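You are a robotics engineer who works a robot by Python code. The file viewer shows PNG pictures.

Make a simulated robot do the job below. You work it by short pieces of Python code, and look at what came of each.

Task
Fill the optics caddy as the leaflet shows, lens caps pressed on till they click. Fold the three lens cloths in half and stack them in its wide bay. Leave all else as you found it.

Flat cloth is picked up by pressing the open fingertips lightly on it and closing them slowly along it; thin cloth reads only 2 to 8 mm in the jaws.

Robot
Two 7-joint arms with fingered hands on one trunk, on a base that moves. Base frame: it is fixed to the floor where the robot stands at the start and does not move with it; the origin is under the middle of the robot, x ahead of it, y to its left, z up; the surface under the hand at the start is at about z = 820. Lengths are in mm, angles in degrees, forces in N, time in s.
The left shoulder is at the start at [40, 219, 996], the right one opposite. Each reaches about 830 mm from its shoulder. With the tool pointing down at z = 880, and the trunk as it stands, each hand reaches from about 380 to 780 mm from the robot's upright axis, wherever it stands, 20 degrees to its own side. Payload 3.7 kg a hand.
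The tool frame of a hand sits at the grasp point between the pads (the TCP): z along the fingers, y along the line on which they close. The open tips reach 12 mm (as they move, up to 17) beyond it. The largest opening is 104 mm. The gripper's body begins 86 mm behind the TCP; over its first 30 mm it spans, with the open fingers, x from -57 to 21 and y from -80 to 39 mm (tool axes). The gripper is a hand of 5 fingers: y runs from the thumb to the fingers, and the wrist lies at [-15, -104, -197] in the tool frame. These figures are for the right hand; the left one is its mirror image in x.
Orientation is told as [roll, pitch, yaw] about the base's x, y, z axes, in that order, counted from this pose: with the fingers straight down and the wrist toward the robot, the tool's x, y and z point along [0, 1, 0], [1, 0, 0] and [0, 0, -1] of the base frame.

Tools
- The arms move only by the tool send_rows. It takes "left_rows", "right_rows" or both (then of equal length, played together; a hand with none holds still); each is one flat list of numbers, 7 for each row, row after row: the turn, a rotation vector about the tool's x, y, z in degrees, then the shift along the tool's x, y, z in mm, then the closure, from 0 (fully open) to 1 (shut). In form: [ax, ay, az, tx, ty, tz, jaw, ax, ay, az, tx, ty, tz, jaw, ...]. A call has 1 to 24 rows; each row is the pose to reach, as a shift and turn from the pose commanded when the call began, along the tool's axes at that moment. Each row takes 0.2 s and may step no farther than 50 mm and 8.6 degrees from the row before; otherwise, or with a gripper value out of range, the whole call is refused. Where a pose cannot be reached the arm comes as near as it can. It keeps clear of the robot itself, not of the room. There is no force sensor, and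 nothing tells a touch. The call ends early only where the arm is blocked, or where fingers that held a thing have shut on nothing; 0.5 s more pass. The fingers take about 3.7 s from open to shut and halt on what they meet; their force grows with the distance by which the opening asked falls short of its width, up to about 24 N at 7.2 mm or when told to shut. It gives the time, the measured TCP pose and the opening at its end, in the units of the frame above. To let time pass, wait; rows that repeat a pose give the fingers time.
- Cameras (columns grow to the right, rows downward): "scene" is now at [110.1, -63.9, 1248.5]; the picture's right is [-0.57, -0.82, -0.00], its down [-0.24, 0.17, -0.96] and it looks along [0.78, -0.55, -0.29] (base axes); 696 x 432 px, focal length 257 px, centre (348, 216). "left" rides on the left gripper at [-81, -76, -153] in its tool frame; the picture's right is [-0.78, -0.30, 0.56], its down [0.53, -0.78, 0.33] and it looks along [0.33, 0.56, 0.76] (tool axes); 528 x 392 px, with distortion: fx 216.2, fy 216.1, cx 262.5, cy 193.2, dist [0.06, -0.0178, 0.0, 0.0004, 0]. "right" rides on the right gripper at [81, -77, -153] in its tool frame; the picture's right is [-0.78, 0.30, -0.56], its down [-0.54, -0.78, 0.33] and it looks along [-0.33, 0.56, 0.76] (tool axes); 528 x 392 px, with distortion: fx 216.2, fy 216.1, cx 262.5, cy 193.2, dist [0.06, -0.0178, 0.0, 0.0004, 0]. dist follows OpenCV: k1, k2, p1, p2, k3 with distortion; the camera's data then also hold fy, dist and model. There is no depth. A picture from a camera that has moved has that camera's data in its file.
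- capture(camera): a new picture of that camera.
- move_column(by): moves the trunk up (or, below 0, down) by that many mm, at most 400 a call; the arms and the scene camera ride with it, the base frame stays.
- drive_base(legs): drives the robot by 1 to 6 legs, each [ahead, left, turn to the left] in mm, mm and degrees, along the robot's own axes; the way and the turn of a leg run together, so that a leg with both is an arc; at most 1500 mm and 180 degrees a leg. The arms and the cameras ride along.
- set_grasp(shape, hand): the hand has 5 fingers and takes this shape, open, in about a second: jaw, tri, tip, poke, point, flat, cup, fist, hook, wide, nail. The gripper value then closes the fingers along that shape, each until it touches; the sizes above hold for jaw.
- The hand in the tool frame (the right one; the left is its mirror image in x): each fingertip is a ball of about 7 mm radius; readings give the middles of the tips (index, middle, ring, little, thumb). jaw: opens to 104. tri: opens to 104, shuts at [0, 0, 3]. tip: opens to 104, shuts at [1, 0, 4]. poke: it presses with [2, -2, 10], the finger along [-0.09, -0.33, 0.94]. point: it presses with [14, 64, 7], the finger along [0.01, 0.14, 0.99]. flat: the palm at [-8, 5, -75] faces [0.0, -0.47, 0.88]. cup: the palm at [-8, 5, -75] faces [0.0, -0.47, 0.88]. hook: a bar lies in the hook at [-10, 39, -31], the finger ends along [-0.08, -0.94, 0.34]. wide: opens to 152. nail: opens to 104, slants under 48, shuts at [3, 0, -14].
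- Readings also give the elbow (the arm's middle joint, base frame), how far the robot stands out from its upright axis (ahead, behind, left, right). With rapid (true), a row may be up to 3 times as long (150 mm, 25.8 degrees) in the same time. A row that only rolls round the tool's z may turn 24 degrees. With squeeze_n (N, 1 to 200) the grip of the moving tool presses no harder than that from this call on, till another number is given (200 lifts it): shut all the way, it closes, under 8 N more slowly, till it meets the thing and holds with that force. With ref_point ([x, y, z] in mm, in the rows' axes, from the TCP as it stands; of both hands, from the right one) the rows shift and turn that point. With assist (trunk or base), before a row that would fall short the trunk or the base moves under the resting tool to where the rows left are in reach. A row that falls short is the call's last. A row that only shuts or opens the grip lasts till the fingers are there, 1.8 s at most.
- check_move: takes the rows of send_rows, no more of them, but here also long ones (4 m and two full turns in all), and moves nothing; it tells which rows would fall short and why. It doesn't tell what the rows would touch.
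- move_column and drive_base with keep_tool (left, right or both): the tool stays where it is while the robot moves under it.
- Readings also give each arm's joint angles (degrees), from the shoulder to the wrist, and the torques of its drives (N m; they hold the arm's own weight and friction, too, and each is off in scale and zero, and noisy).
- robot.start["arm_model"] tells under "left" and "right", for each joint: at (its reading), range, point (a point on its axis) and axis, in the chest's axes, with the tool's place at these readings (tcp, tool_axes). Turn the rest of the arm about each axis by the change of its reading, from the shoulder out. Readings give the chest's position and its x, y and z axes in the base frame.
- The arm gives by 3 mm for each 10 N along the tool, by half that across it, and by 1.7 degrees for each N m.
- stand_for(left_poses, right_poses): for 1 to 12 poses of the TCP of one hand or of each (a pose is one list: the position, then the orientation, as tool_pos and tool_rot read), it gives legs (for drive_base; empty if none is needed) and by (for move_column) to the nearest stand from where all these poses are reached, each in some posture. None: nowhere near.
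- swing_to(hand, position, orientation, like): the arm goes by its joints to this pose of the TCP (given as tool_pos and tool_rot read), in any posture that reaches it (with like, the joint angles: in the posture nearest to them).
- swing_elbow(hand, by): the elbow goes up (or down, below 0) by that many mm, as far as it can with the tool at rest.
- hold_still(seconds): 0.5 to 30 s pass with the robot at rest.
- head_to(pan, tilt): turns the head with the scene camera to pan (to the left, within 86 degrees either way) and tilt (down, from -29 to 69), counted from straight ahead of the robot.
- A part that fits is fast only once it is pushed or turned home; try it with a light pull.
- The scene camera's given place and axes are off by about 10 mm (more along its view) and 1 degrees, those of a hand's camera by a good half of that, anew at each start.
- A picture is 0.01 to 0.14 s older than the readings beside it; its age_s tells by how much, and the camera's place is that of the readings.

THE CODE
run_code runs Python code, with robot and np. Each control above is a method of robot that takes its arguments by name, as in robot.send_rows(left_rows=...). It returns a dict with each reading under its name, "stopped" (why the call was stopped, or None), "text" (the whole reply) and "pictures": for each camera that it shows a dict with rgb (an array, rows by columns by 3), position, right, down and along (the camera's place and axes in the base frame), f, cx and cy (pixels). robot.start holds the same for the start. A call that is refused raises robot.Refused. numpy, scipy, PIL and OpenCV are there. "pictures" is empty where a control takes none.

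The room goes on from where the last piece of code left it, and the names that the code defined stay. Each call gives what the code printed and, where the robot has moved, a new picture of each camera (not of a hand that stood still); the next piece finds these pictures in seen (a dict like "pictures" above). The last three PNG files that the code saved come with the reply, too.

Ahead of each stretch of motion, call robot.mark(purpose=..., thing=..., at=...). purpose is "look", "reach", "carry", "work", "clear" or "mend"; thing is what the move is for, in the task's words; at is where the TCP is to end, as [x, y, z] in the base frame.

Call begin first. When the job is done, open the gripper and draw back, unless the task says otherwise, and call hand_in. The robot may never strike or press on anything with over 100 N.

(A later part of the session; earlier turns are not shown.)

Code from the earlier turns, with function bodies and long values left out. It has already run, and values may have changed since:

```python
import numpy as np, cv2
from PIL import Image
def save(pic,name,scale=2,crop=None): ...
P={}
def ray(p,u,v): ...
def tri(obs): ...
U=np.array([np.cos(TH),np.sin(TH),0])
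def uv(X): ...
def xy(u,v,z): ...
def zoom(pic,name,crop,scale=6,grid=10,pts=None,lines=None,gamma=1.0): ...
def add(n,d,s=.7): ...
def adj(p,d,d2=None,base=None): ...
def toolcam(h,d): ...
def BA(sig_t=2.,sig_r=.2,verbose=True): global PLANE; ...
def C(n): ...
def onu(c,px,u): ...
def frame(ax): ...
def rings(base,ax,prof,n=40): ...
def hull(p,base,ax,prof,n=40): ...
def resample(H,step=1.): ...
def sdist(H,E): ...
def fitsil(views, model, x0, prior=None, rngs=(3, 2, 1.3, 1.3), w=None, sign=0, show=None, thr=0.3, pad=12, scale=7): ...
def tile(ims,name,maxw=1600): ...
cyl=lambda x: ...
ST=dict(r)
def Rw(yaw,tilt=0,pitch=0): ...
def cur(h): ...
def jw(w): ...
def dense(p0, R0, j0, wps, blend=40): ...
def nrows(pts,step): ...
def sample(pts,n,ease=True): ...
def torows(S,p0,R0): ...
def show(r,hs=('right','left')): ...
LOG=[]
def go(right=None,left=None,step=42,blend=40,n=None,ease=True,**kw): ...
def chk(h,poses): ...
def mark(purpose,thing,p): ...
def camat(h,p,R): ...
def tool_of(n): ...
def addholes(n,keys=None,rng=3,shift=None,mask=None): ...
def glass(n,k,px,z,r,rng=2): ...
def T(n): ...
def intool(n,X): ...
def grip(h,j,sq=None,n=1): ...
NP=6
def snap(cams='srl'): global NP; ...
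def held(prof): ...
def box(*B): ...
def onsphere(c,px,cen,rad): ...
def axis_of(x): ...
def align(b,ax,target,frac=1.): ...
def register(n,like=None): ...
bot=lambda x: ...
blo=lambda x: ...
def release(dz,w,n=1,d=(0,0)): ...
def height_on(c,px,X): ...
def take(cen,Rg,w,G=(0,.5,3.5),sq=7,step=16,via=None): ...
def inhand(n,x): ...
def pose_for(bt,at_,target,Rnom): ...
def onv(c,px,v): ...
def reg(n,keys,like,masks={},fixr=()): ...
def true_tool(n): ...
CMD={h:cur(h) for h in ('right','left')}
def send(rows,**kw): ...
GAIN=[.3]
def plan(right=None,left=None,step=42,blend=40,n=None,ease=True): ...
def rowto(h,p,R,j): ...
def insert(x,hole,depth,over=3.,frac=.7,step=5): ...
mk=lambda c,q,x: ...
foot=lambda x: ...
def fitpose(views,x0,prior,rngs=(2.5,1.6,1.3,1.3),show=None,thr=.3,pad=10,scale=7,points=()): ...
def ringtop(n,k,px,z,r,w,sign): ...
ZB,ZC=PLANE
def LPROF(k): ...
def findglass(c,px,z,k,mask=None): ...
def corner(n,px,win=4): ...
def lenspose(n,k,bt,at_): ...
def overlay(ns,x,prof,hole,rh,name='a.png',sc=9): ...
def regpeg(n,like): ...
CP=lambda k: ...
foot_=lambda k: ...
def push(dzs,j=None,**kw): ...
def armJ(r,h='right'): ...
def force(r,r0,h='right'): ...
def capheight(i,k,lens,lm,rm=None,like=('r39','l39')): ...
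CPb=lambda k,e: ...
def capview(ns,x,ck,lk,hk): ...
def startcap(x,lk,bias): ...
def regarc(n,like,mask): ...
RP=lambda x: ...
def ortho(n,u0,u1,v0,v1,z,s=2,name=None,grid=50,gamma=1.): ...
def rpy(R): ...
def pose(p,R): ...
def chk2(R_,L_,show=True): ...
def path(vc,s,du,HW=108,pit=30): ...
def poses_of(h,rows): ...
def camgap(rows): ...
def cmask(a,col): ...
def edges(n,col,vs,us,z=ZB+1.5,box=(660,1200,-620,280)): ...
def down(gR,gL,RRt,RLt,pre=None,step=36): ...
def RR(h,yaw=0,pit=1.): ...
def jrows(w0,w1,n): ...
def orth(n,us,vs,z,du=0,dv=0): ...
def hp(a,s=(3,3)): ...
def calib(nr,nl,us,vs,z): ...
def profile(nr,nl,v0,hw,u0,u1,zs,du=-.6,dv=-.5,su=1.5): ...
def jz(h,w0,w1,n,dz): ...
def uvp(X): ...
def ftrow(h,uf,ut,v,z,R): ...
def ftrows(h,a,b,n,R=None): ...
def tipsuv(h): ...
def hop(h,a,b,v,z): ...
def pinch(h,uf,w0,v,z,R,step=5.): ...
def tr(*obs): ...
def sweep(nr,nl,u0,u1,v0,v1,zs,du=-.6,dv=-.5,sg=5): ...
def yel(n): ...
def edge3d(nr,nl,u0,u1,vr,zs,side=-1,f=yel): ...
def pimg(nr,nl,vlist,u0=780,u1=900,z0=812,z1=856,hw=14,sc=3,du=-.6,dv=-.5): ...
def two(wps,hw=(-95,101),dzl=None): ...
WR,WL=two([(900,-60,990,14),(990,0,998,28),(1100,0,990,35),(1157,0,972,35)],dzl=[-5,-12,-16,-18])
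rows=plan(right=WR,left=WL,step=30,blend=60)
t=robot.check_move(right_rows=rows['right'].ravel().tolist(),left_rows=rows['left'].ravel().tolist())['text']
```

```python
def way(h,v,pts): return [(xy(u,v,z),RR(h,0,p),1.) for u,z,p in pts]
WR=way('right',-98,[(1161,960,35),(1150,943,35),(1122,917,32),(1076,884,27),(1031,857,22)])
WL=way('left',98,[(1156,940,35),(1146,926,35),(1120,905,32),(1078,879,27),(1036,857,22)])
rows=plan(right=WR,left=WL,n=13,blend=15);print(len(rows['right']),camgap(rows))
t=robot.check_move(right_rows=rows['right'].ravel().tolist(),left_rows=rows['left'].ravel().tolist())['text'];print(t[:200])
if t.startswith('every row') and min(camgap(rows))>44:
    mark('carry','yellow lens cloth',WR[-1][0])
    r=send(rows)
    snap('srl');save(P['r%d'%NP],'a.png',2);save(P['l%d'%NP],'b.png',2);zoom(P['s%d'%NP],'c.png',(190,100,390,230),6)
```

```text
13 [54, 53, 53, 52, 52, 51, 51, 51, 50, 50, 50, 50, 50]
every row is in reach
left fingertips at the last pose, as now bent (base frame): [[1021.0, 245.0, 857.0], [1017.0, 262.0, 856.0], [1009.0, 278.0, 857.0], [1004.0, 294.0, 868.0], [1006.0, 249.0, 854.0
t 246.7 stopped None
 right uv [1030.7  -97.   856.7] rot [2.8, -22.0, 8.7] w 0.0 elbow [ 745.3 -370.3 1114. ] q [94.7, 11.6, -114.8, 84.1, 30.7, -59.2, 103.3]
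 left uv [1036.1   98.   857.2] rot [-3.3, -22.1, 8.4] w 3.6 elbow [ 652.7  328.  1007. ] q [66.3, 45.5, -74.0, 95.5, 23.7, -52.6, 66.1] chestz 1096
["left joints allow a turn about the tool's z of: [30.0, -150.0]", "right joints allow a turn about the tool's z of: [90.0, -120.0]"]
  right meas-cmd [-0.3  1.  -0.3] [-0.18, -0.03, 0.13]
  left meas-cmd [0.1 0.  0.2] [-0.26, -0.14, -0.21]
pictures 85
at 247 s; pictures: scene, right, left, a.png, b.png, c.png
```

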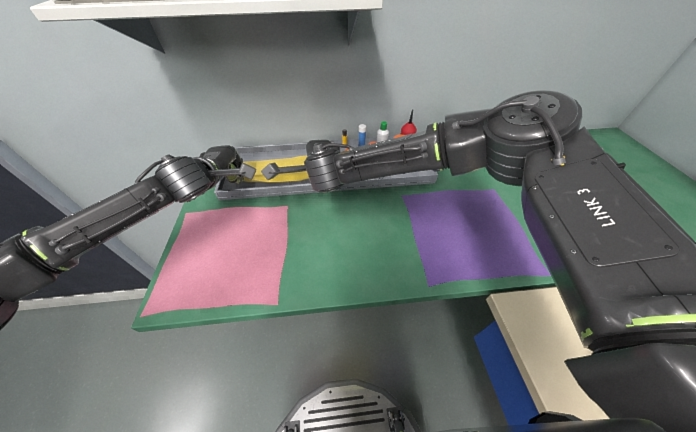

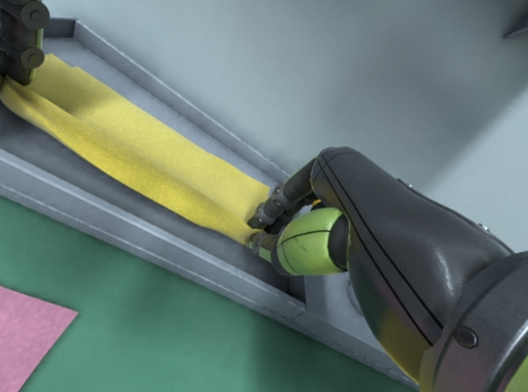

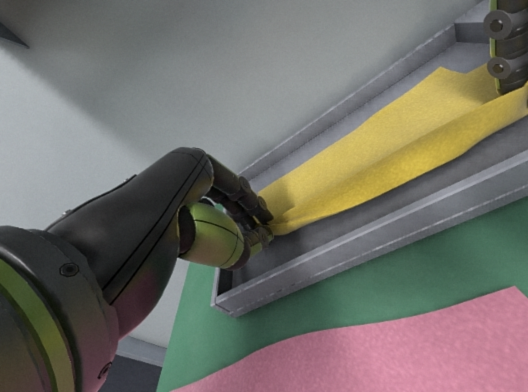

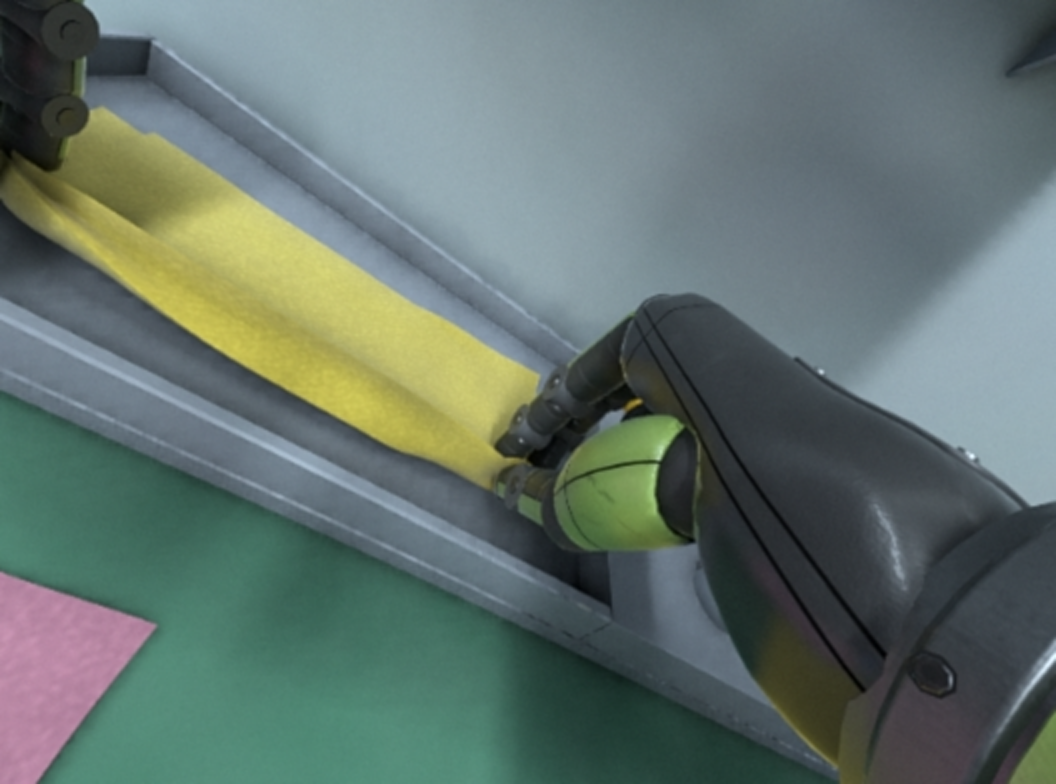

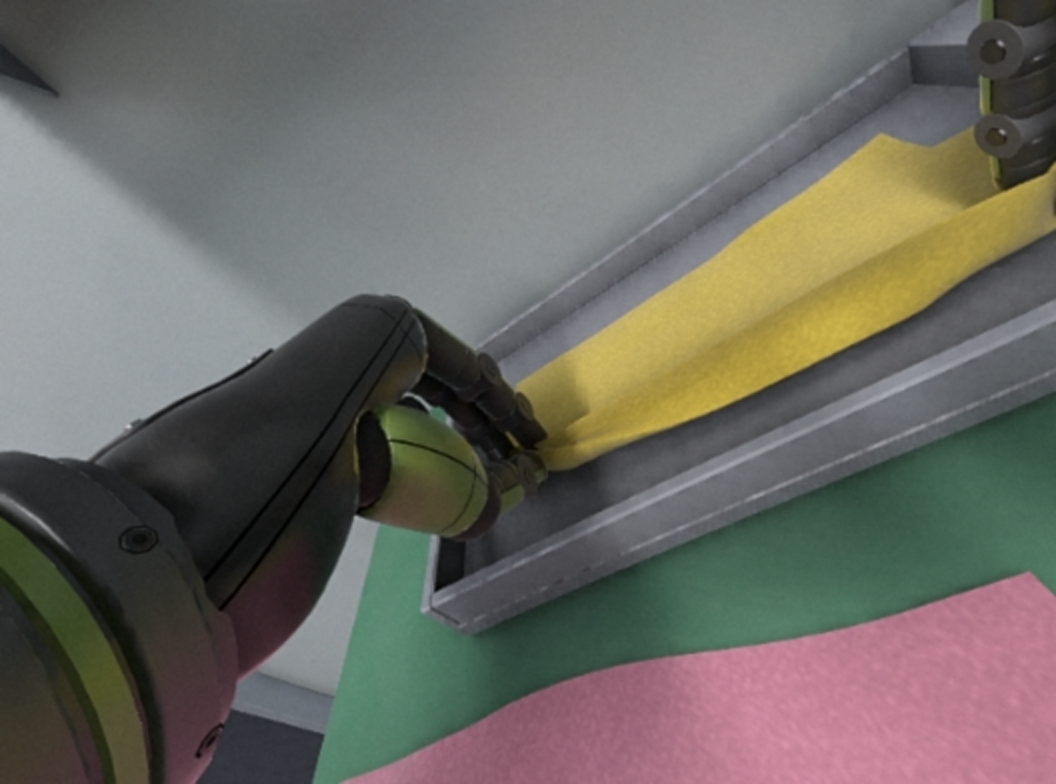

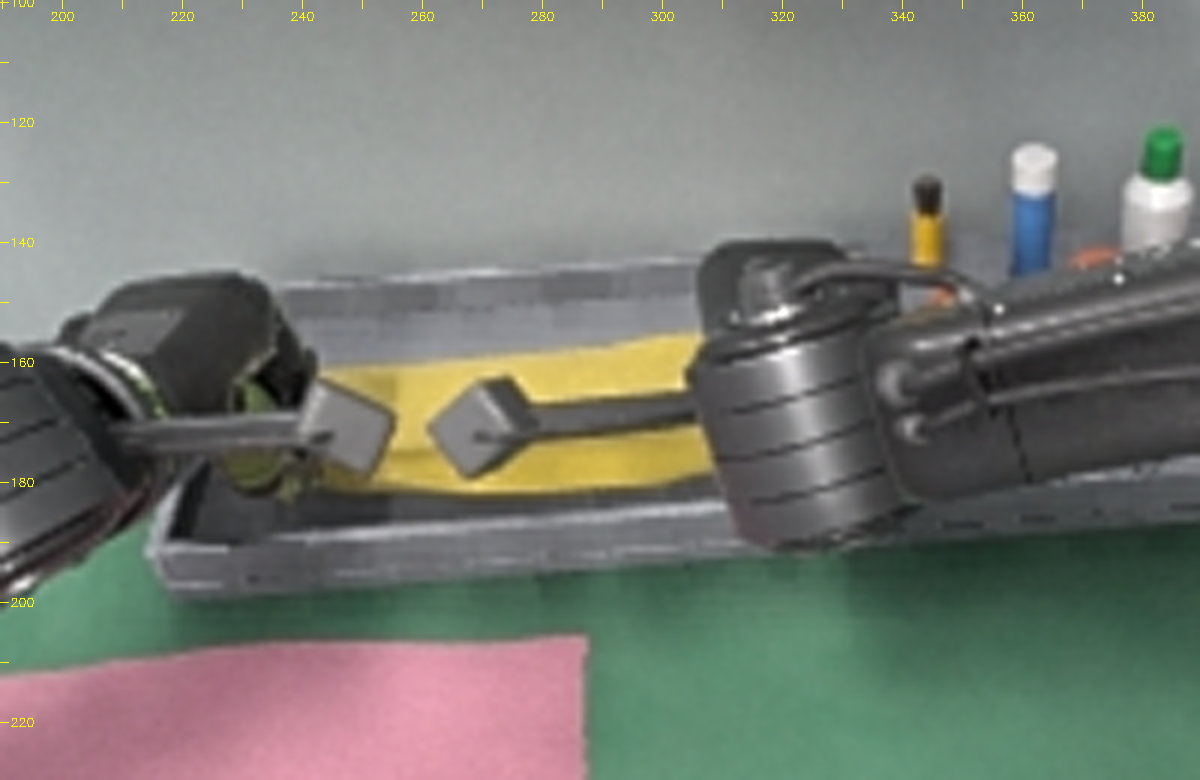

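```python
Image.fromarray(np.vstack([ortho('r85',970,1200,-180,180,831,2.6,gamma=1.3),ortho('l85',970,1200,-180,180,831,2.6)])).save('a.png')
print(tipsuv('right'),tipsuv('left'))
```

```text
[[1037.6, -92.0, 854.3], [1039.9, -107.7, 856.7], [1025.7, -98.6, 851.2]] [[1046.0, 92.2, 856.9], [1045.0, 108.3, 856.1], [1031.8, 96.7, 854.6]]
at 247 s; pictures: a.png
```

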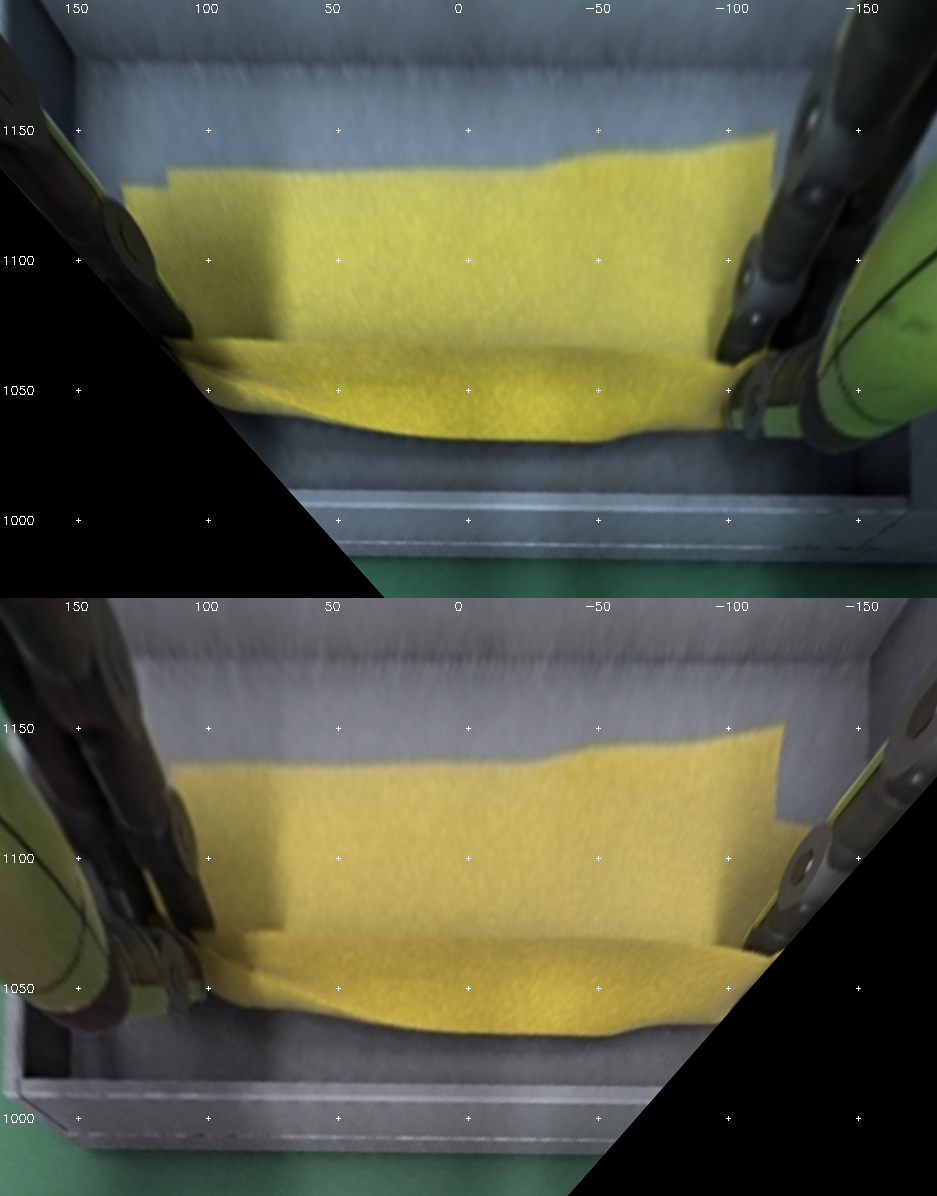

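```python
def setdown(ends,pit,w=22):
    # ends: {h:(u,v,z)}; lower, open with the thumb standing still
    rows={}
    for h,e in ends.items():
        R=RR(h,0,pit);p=xy(*e);a=plan(**{h:[(p,R,1.)]},n=3)[h] if np.linalg.norm(p-CMD[h][0])>2 else np.zeros((0,7))
        b=[rowto(h,p+R@[0,x/2,0],R,jw(x)) for x in(w*.6,w,w)]
        rows[h]=np.vstack([a,b])
    return rows
mark('clear','yellow lens cloth',xy(1037,-98,855))
r=send(setdown({'right':(1026,-98,852),'left':(1029,98,851)},14))
snap('rl')
Image.fromarray(np.vstack([ortho('r%d'%NP,970,1200,-180,180,833,2.2,gamma=1.3),ortho('l%d'%NP,970,1200,-180,180,833,2.2)])).save('a.png')
tile([zoom(P['r%d'%NP],None,(160,140,330,310),4,gamma=.9),zoom(P['l%d'%NP],None,(198,140,368,310),4,gamma=.7)],'b.png')
```

```text
t 248.9 stopped None
 right uv [1036.6  -98.7  855.1] rot [3.1, -14.1, 8.6] w 22.4 elbow [ 745.5 -364.1 1121.9] q [96.3, 10.6, -114.0, 78.0, 44.9, -54.4, 93.2]
 left uv [1040.1   98.3  853.1] rot [-3.2, -14.2, 8.7] w 21.4 elbow [ 667.3  317.  1017. ] q [70.1, 42.8, -74.6, 89.8, 36.1, -55.6, 58.1] chestz 1095
["left joints allow a turn about the tool's z of: [100.0, -120.0]", "right joints allow a turn about the tool's z of: [80.0, -40.0]"]
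  right meas-cmd [-0.1 -0.7  0.4] [0.11, -0.08, 0.12]
  left meas-cmd [ 0.4  0.3 -0.6] [-0.16, -0.23, 0.15]
pictures 86
at 249 s; pictures: scene, right, left, a.png, b.png
```

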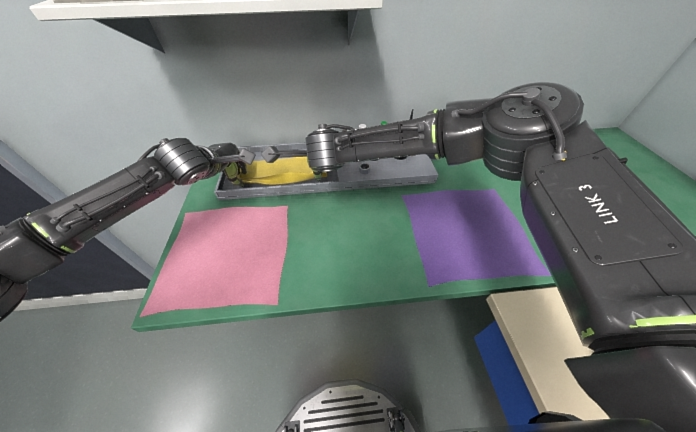

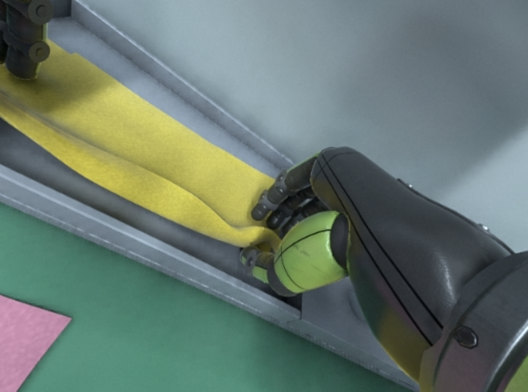

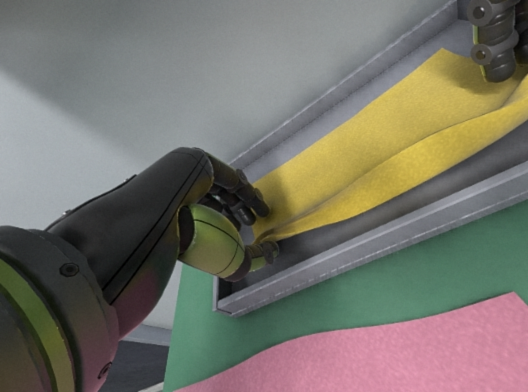

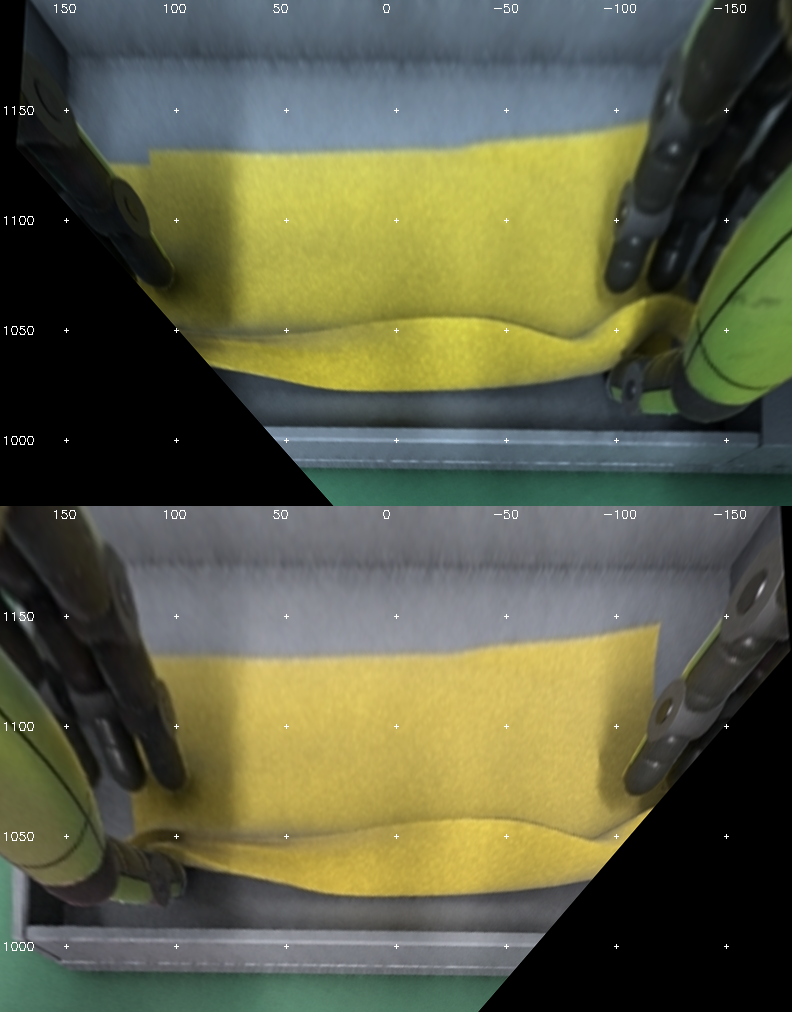

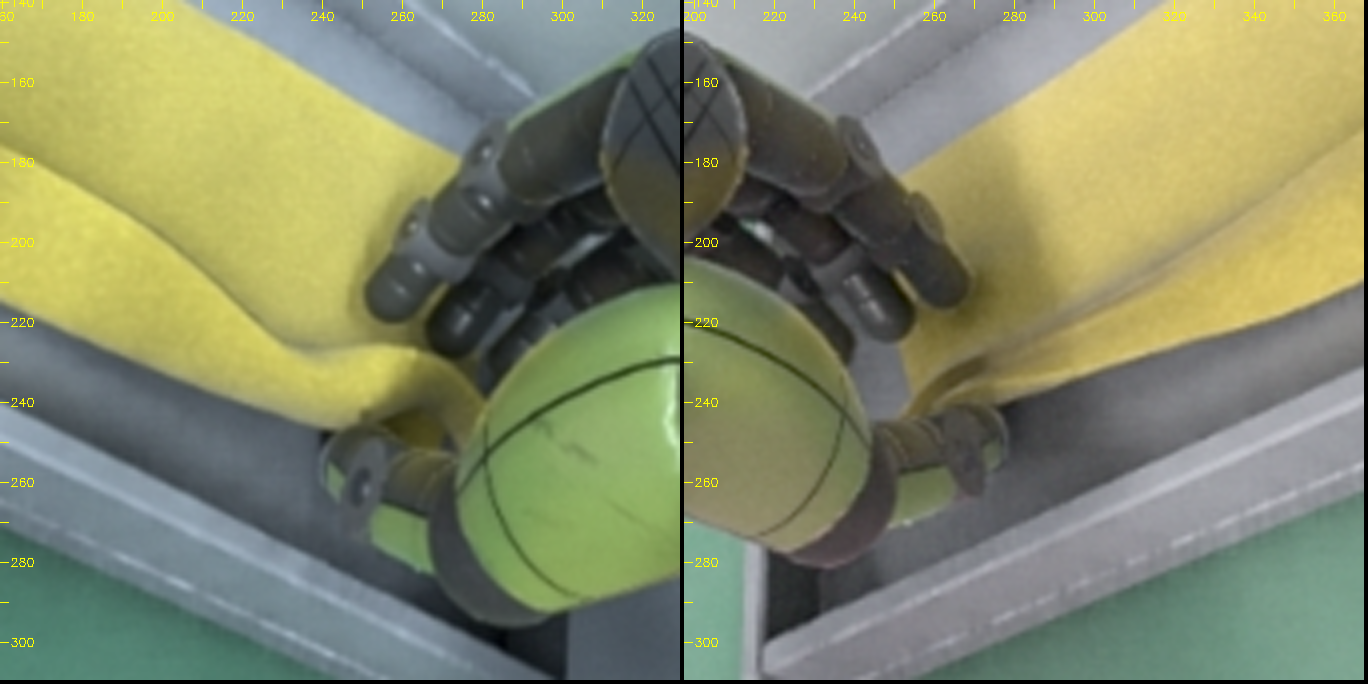

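```python
print(calib('r86','l86',np.arange(1075,1120,.5),np.arange(-60,50,.5),833))
Image.fromarray(pimg('r86','l86',(50,10,-30,-70),u0=1000,u1=1160,z0=824,z1=868,hw=10,du=-.5,dv=-.5)).save('b.png')
print(tipsuv('right'),tipsuv('left'))
```

```text
(0.7651249170303345, np.float64(0.5), np.float64(-0.5))
[[1055.9, -92.3, 856.1], [1055.4, -109.0, 854.8], [1018.2, -99.0, 847.6]] [[1058.8, 91.8, 853.6], [1059.5, 108.9, 854.0], [1022.3, 97.8, 845.7]]
at 249 s; pictures: b.png
```

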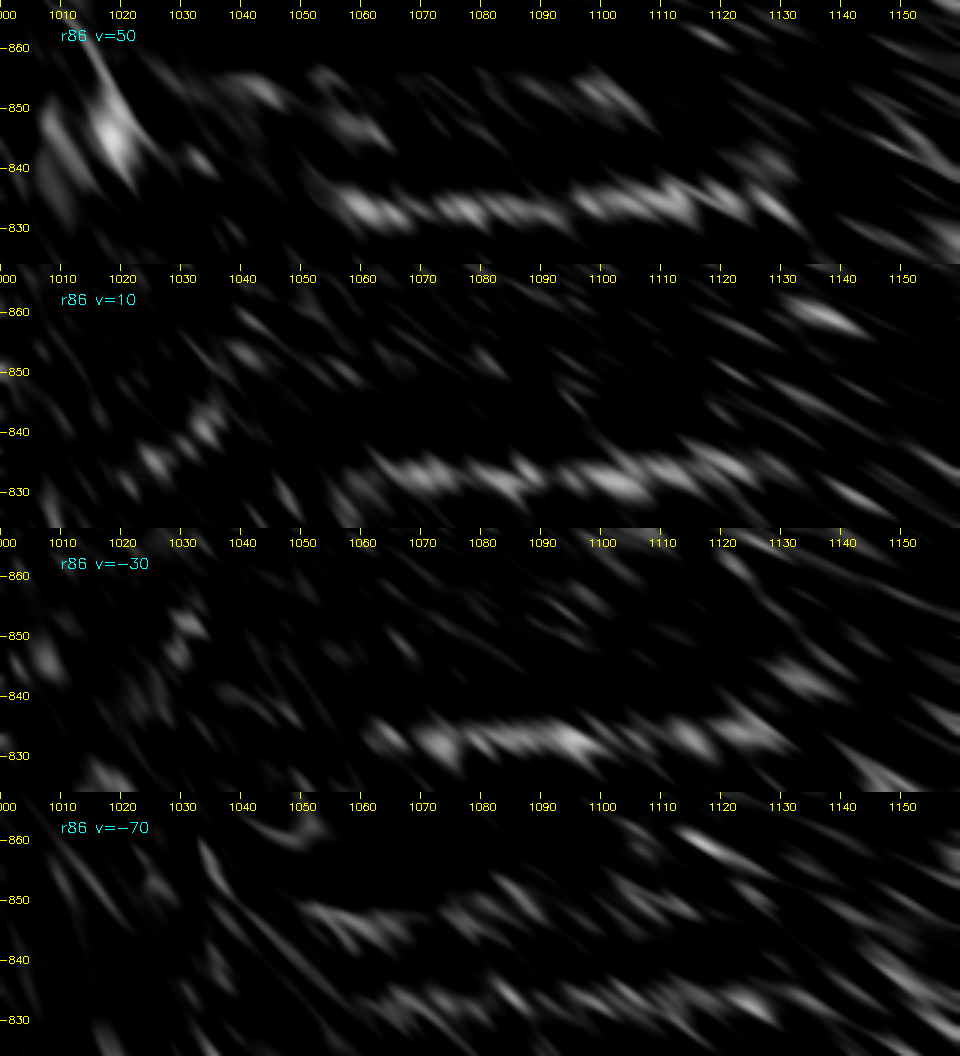

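```python
PIT=.3
pr,_=CMD['right'];pl,_=CMD['left']
gR=xy(841,6,828.5);gL=xy(847,206,830)
WR=[(pr+xy(-8,0,42),None,None),(xy(900,-10,900),RR('right',-2,PIT),jw(44)),(gR+[0,0,32],None,None)]
WL=[(pl+xy(-8,0,43),None,None),(xy(905,190,901),RR('left',-2,PIT),jw(44)),(gL+[0,0,32],None,None)]
rows=plan(right=WR,left=WL,step=40,blend=30);print(len(rows['right']),camgap(rows))
t=robot.check_move(right_rows=rows['right'].ravel().tolist(),left_rows=rows['left'].ravel().tolist())['text'];print(t[:60])
if t.startswith('every row') and min(camgap(rows))>44:
    mark('reach','pink lens cloth',gR+[0,0,32])
    r=send(rows)
    snap('srl');save(P['s%d'%NP],'c.png',2)
    Image.fromarray(np.vstack([ortho('r%d'%NP,970,1200,-180,180,833,2.2,gamma=1.3),ortho('s%d'%NP,970,1200,-180,180,833,2.2)])).save('a.png')
    for c in'srl': edges(c+str(NP),'pink',(206,160,106,55,6),(815,845,875),box=(660,985,-60,280))
    tile([ortho('r%d'%NP,690,990,-60,260,ZB+1.5,2.2),ortho('l%d'%NP,690,990,-60,260,ZB+1.5,2.2)],'b.png')
```

```text
9 [51, 51, 51, 52, 53, 54, 54, 54, 54]
every row is in reach
left fingertips at the last pose, as n
t 251.2 stopped None
 right uv [841.1   5.6 860.2] rot [3.0, -0.2, 6.6] w 42.9 elbow [ 745.1 -299.5 1142.9] q [99.3, -0.9, -106.3, 98.2, 59.1, -78.6, 109.2]
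 left uv [846.4 205.4 862. ] rot [-3.2, -0.5, 6.8] w 43.2 elbow [ 516.   421.2 1069.9] q [67.5, 77.9, -72.9, 122.4, 57.4, -59.9, 51.0] chestz 1096
["left joints allow a turn about the tool's z of: [200.0, -130.0]", "right joints allow a turn about the tool's z of: [80.0, -70.0]"]
  right meas-cmd [ 0.1 -0.4 -0.3] [-0.01, 0.1, 0.1]
  left meas-cmd [-0.6 -0.6 -0. ] [-0.18, -0.22, 0.3]
pictures 87
s87 pink v:near,far [(206, np.float64(713.0), np.float64(951.0)), (160, np.float64(714.0), np.float64(948.0)), (106, np.float64(710.5), np.float64(888.5)), (55, np.float64(710.0), np.float64(880.0)), (6, np.float64(703.5), np.float64(895.5))]
s87 pink u:right,left [(815, np.float64(-18.0), np.float64(233.5)), (845, np.float64(-20.0), np.float64(246.0)), (875, np.float64(-19.5), np.float64(270.5))]
r87 pink v:near,far [(206, np.float64(853.5), np.float64(957.0)), (160, np.float64(793.5), np.float64(960.5)), (106, np.float64(723.5), np.float64(962.0)), (55, np.float64(723.5), np.float64(954.5)), (6, np.float64(731.5), np.float64(950.5))]
r87 pink u:right,left [(815, np.float64(-1.0), np.float64(176.5)), (845, np.float64(-18.0), np.float64(199.5)), (875, np.float64(-16.5), np.float64(222.5))]
l87 pink v:near,far [(206, np.float64(729.0), np.float64(957.0)), (160, np.float64(719.5), np.float64(960.0)), (106, np.float64(716.0), np.float64(961.5)), (55, np.float64(774.5), np.float64(954.5)), (6, np.float64(831.5), np.float64(951.0))]
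l87 pink u:right,left [(815, np.float64(20.0), np.float64(234.0)), (845, np.float64(-6.0), np.float64(252.5)), (875, np.float64(-18.0), np.float64(228.5))]
at 251 s; pictures: scene, right, left, c.png, a.png, b.png
```

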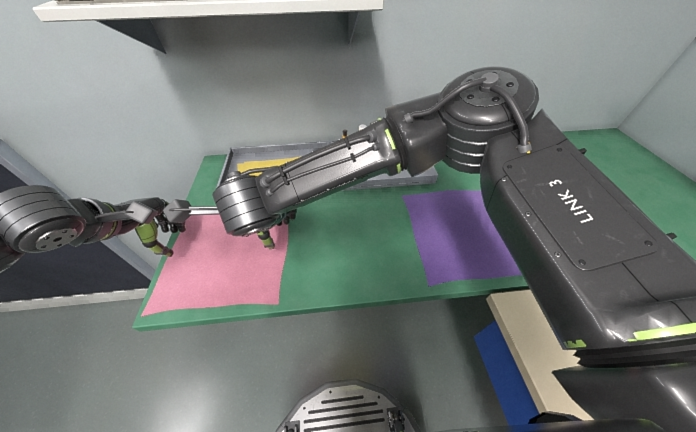

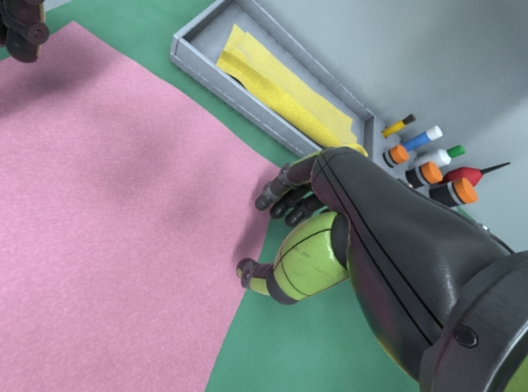

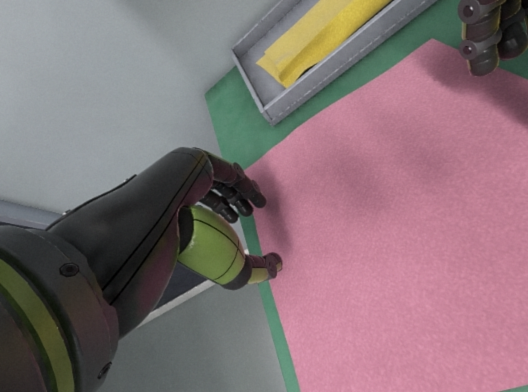

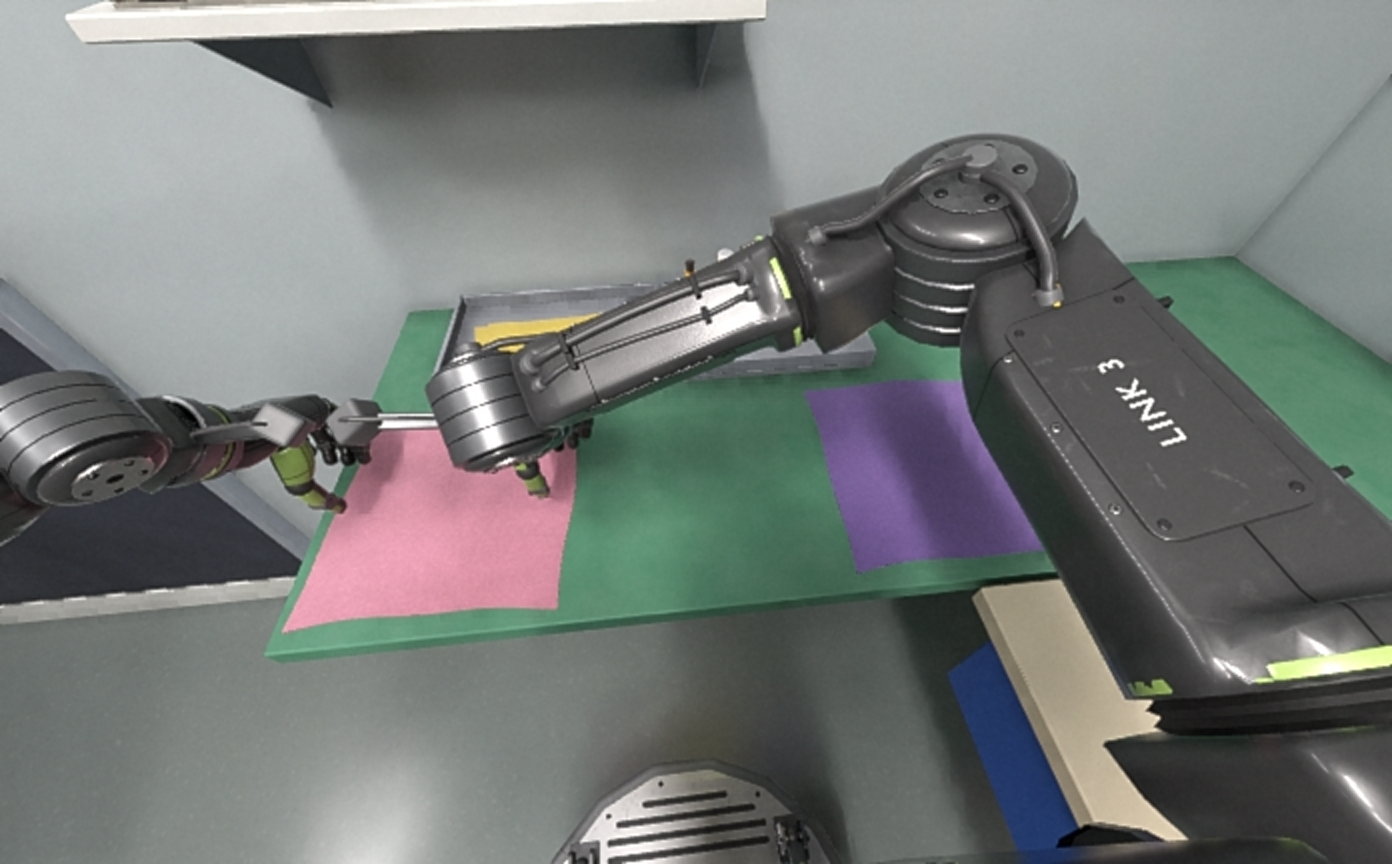

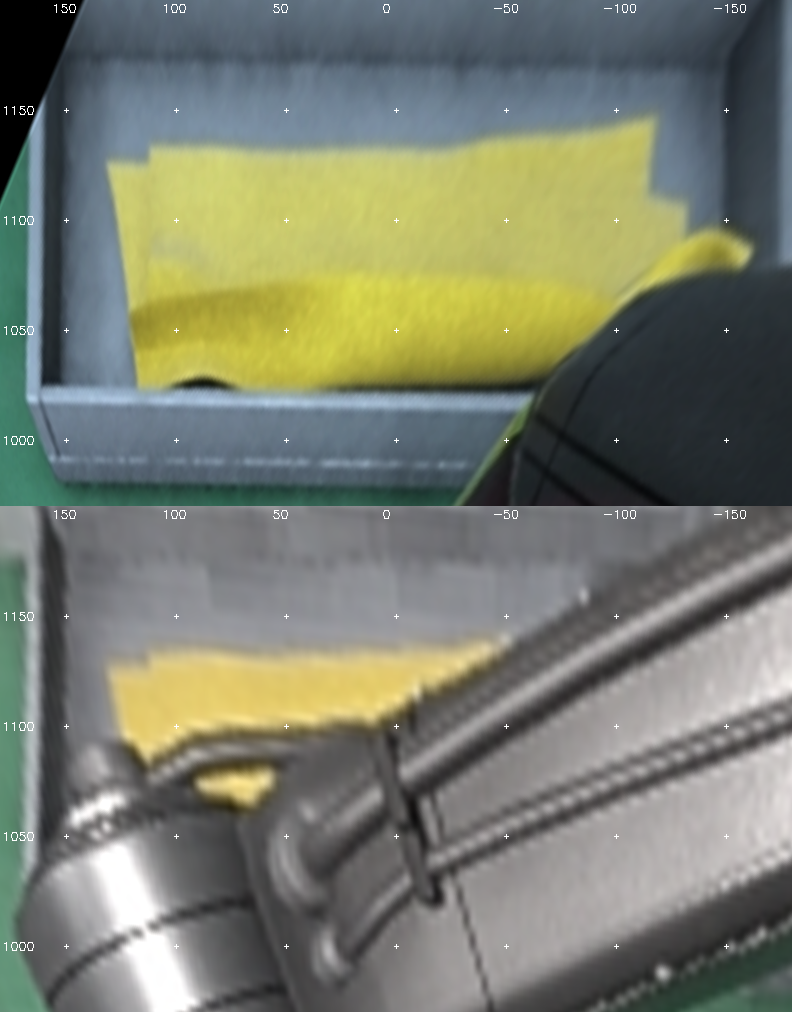

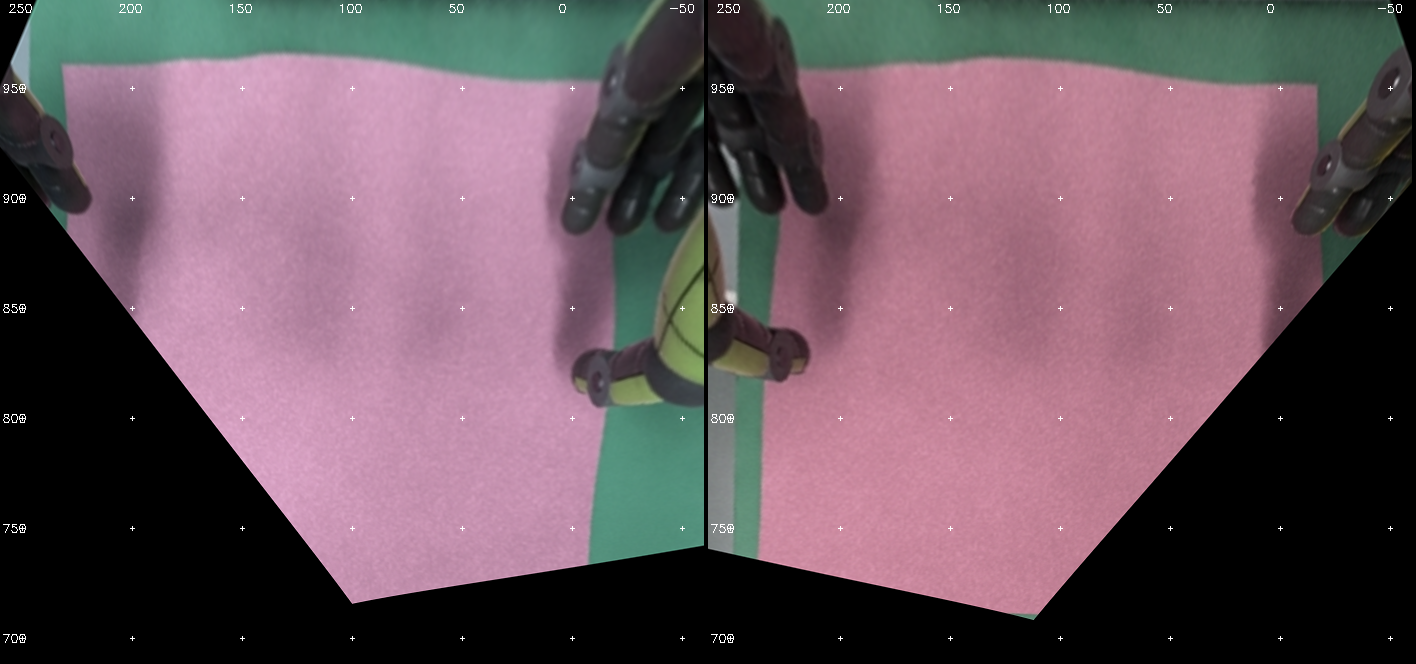

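```python
Rs=Rw(0,0,0)
WR=[(xy(900,-25,895),None,None),(xy(985,-85,903),Rs,jw(42)),(xy(1045,-98,890),None,None)]
mark('mend','yellow lens cloth',WR[-1][0])
r=go(right=WR,step=42,blend=50)
snap('srl')
ortho('r%d'%NP,970,1200,-180,180,833,3,'a.png',gamma=1.3)
zoom(P['r%d'%NP],'b.png',(140,130,340,320),5,gamma=1.);zoom(P['s%d'%NP],'c.png',(220,120,370,210),7)
```

```text
t 253.1 stopped None
 right uv [1045.6  -99.1  889.7] rot [-0.1, -0.2, 8.6] w 42.9 elbow [ 746.6 -335.  1130.1] q [96.9, 5.5, -105.1, 60.5, 69.8, -60.8, 64.0] chestz 1096
["right joints allow a turn about the tool's z of: [50.0, -70.0]"]
  right meas-cmd [ 0.6 -1.1 -0.3] [-0.07, -0.21, 0.1]
pictures 88
at 253 s; pictures: scene, right, a.png, b.png, c.png
```

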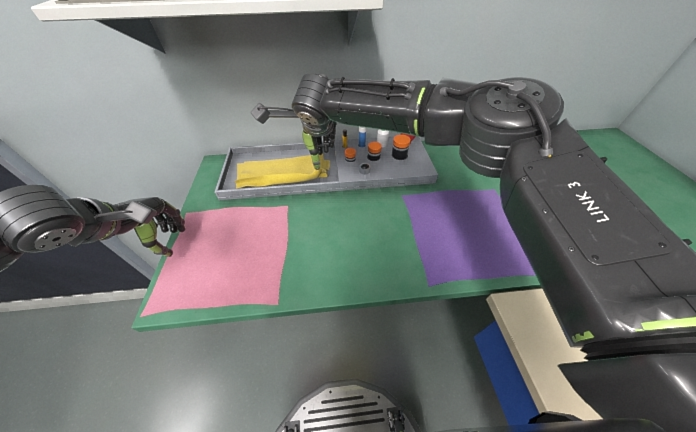

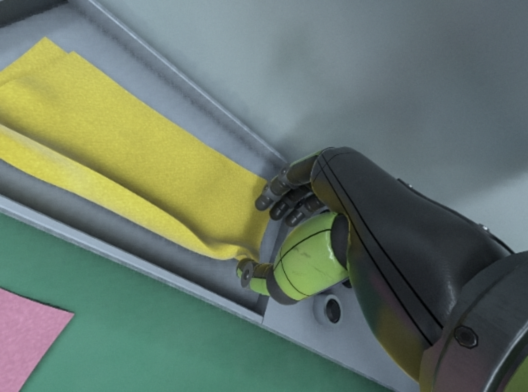

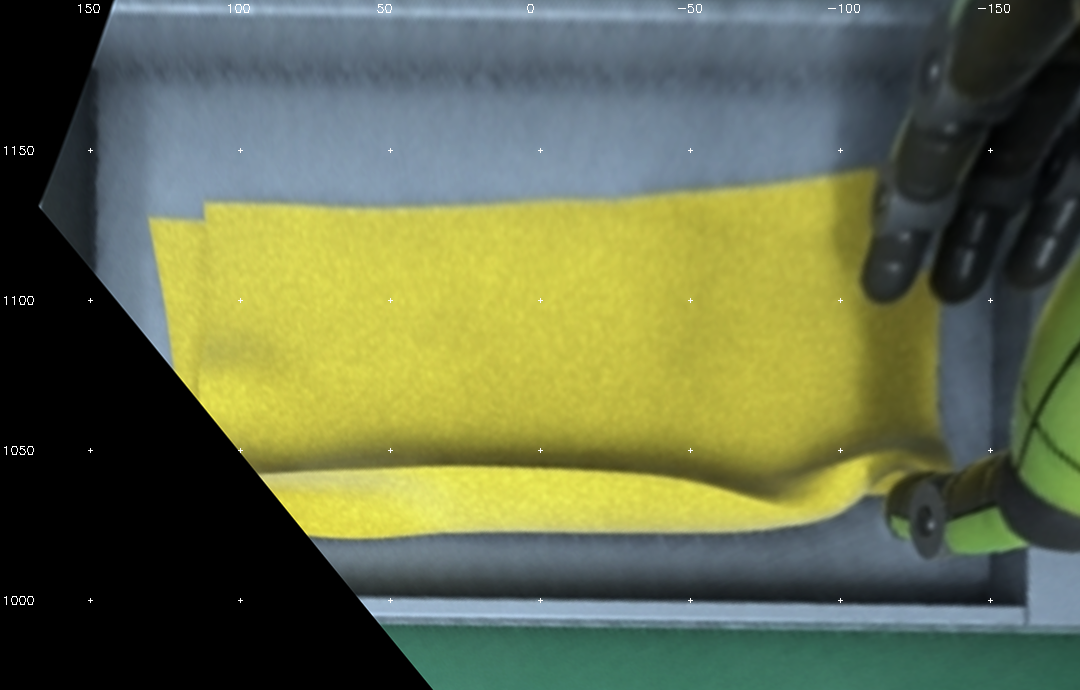

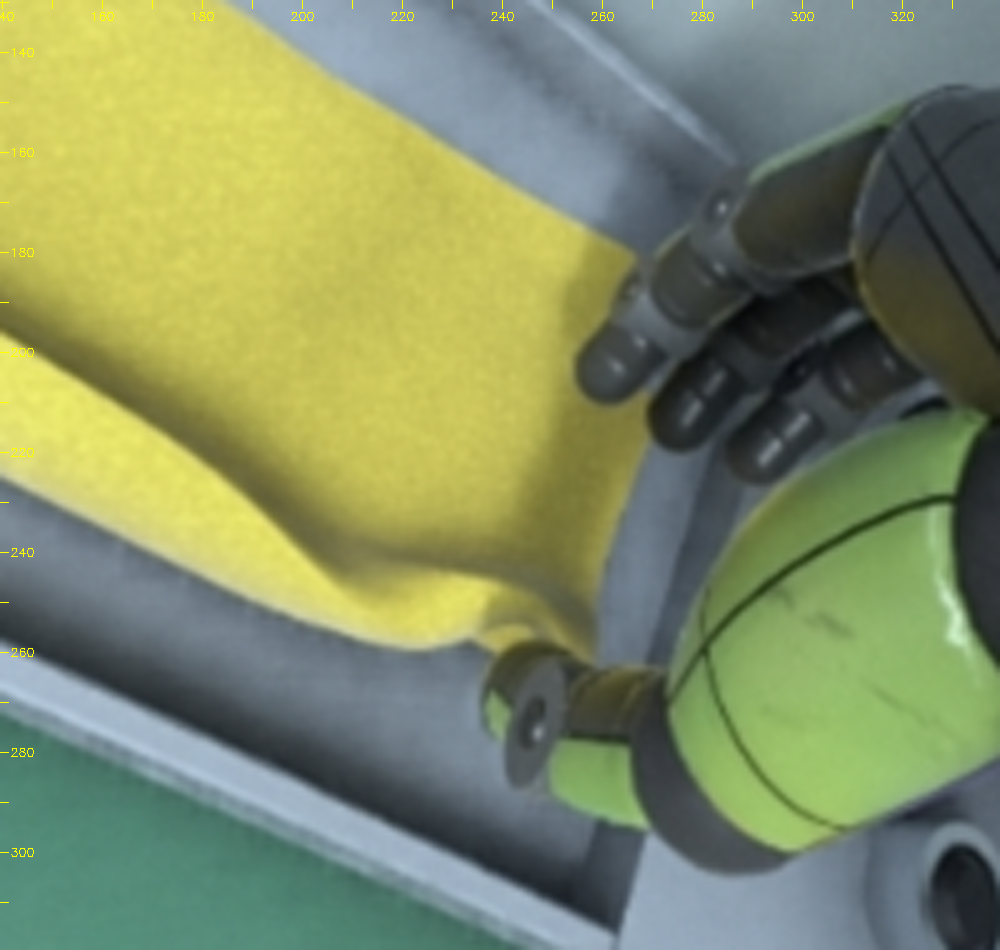

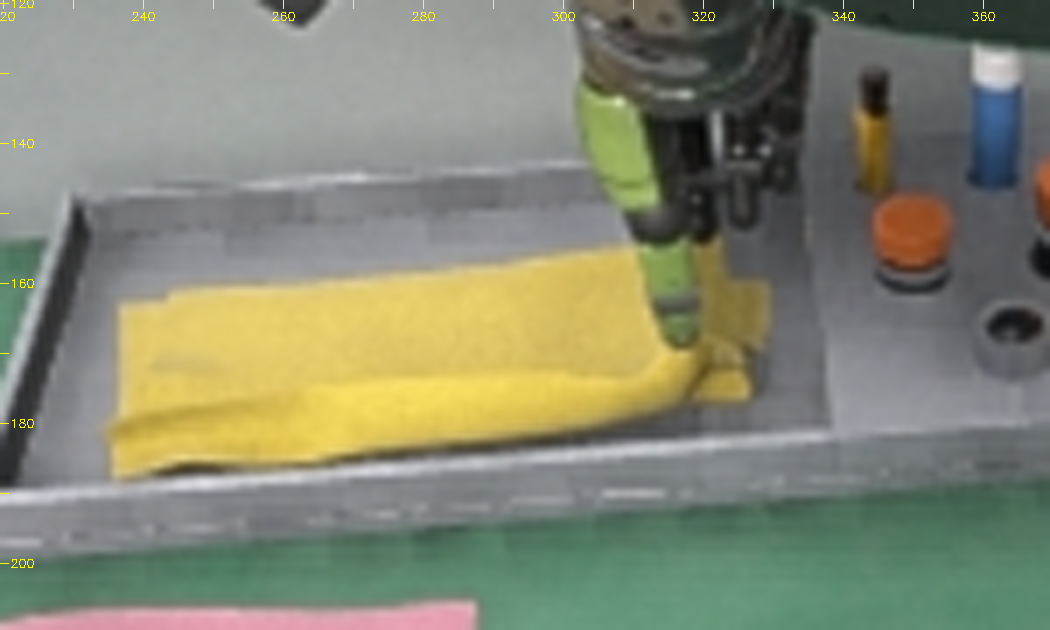

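```python
mark('mend','yellow lens cloth',xy(1062,-98,842))
Rs=Rw(0,0,0);GAIN[0]=0;k0=len(LOG)-1
a=np.array([ftrow('right',f,t,-98,z,Rs) for f,t,z in((1071,1020,878),(1069,1024,864),(1069,1024,853),(1069,1024,845),(1069,1024,840.5))])
b=ftrows('right',(1069,1024,-98,840.5),(1103,1024,-98,840.5),7,Rs)
r=send({'right':np.vstack([a,b])})
print(force(LOG[-1],LOG[k0],'right'),tipsuv('right'))
snap('sr')
ortho('r%d'%NP,970,1200,-180,180,833,3,'a.png',gamma=1.3)
zoom(P['r%d'%NP],'b.png',(140,130,340,320),5,gamma=1.);zoom(P['s%d'%NP],'c.png',(220,120,370,210),7)
```

```text
t 256.0 stopped None
 right uv [1063.8  -99.   843.4] rot [-0.1, -0.3, 8.5] w 65.7 elbow [ 748.7 -315.1 1095. ] q [90.7, 2.0, -105.1, 51.1, 67.4, -56.3, 60.9] chestz 1096
["right joints allow a turn about the tool's z of: [40.0, -60.0]"]
  right meas-cmd [ 0.3 -1.   2.9] [-0.05, -0.31, -0.0]
[ 0.  -0.7  4.1] [[1102.8, -92.6, 839.6], [1107.9, -109.9, 839.7], [1024.0, -98.8, 840.3]]
pictures 89
at 256 s; pictures: scene, right, a.png, b.png, c.png
```

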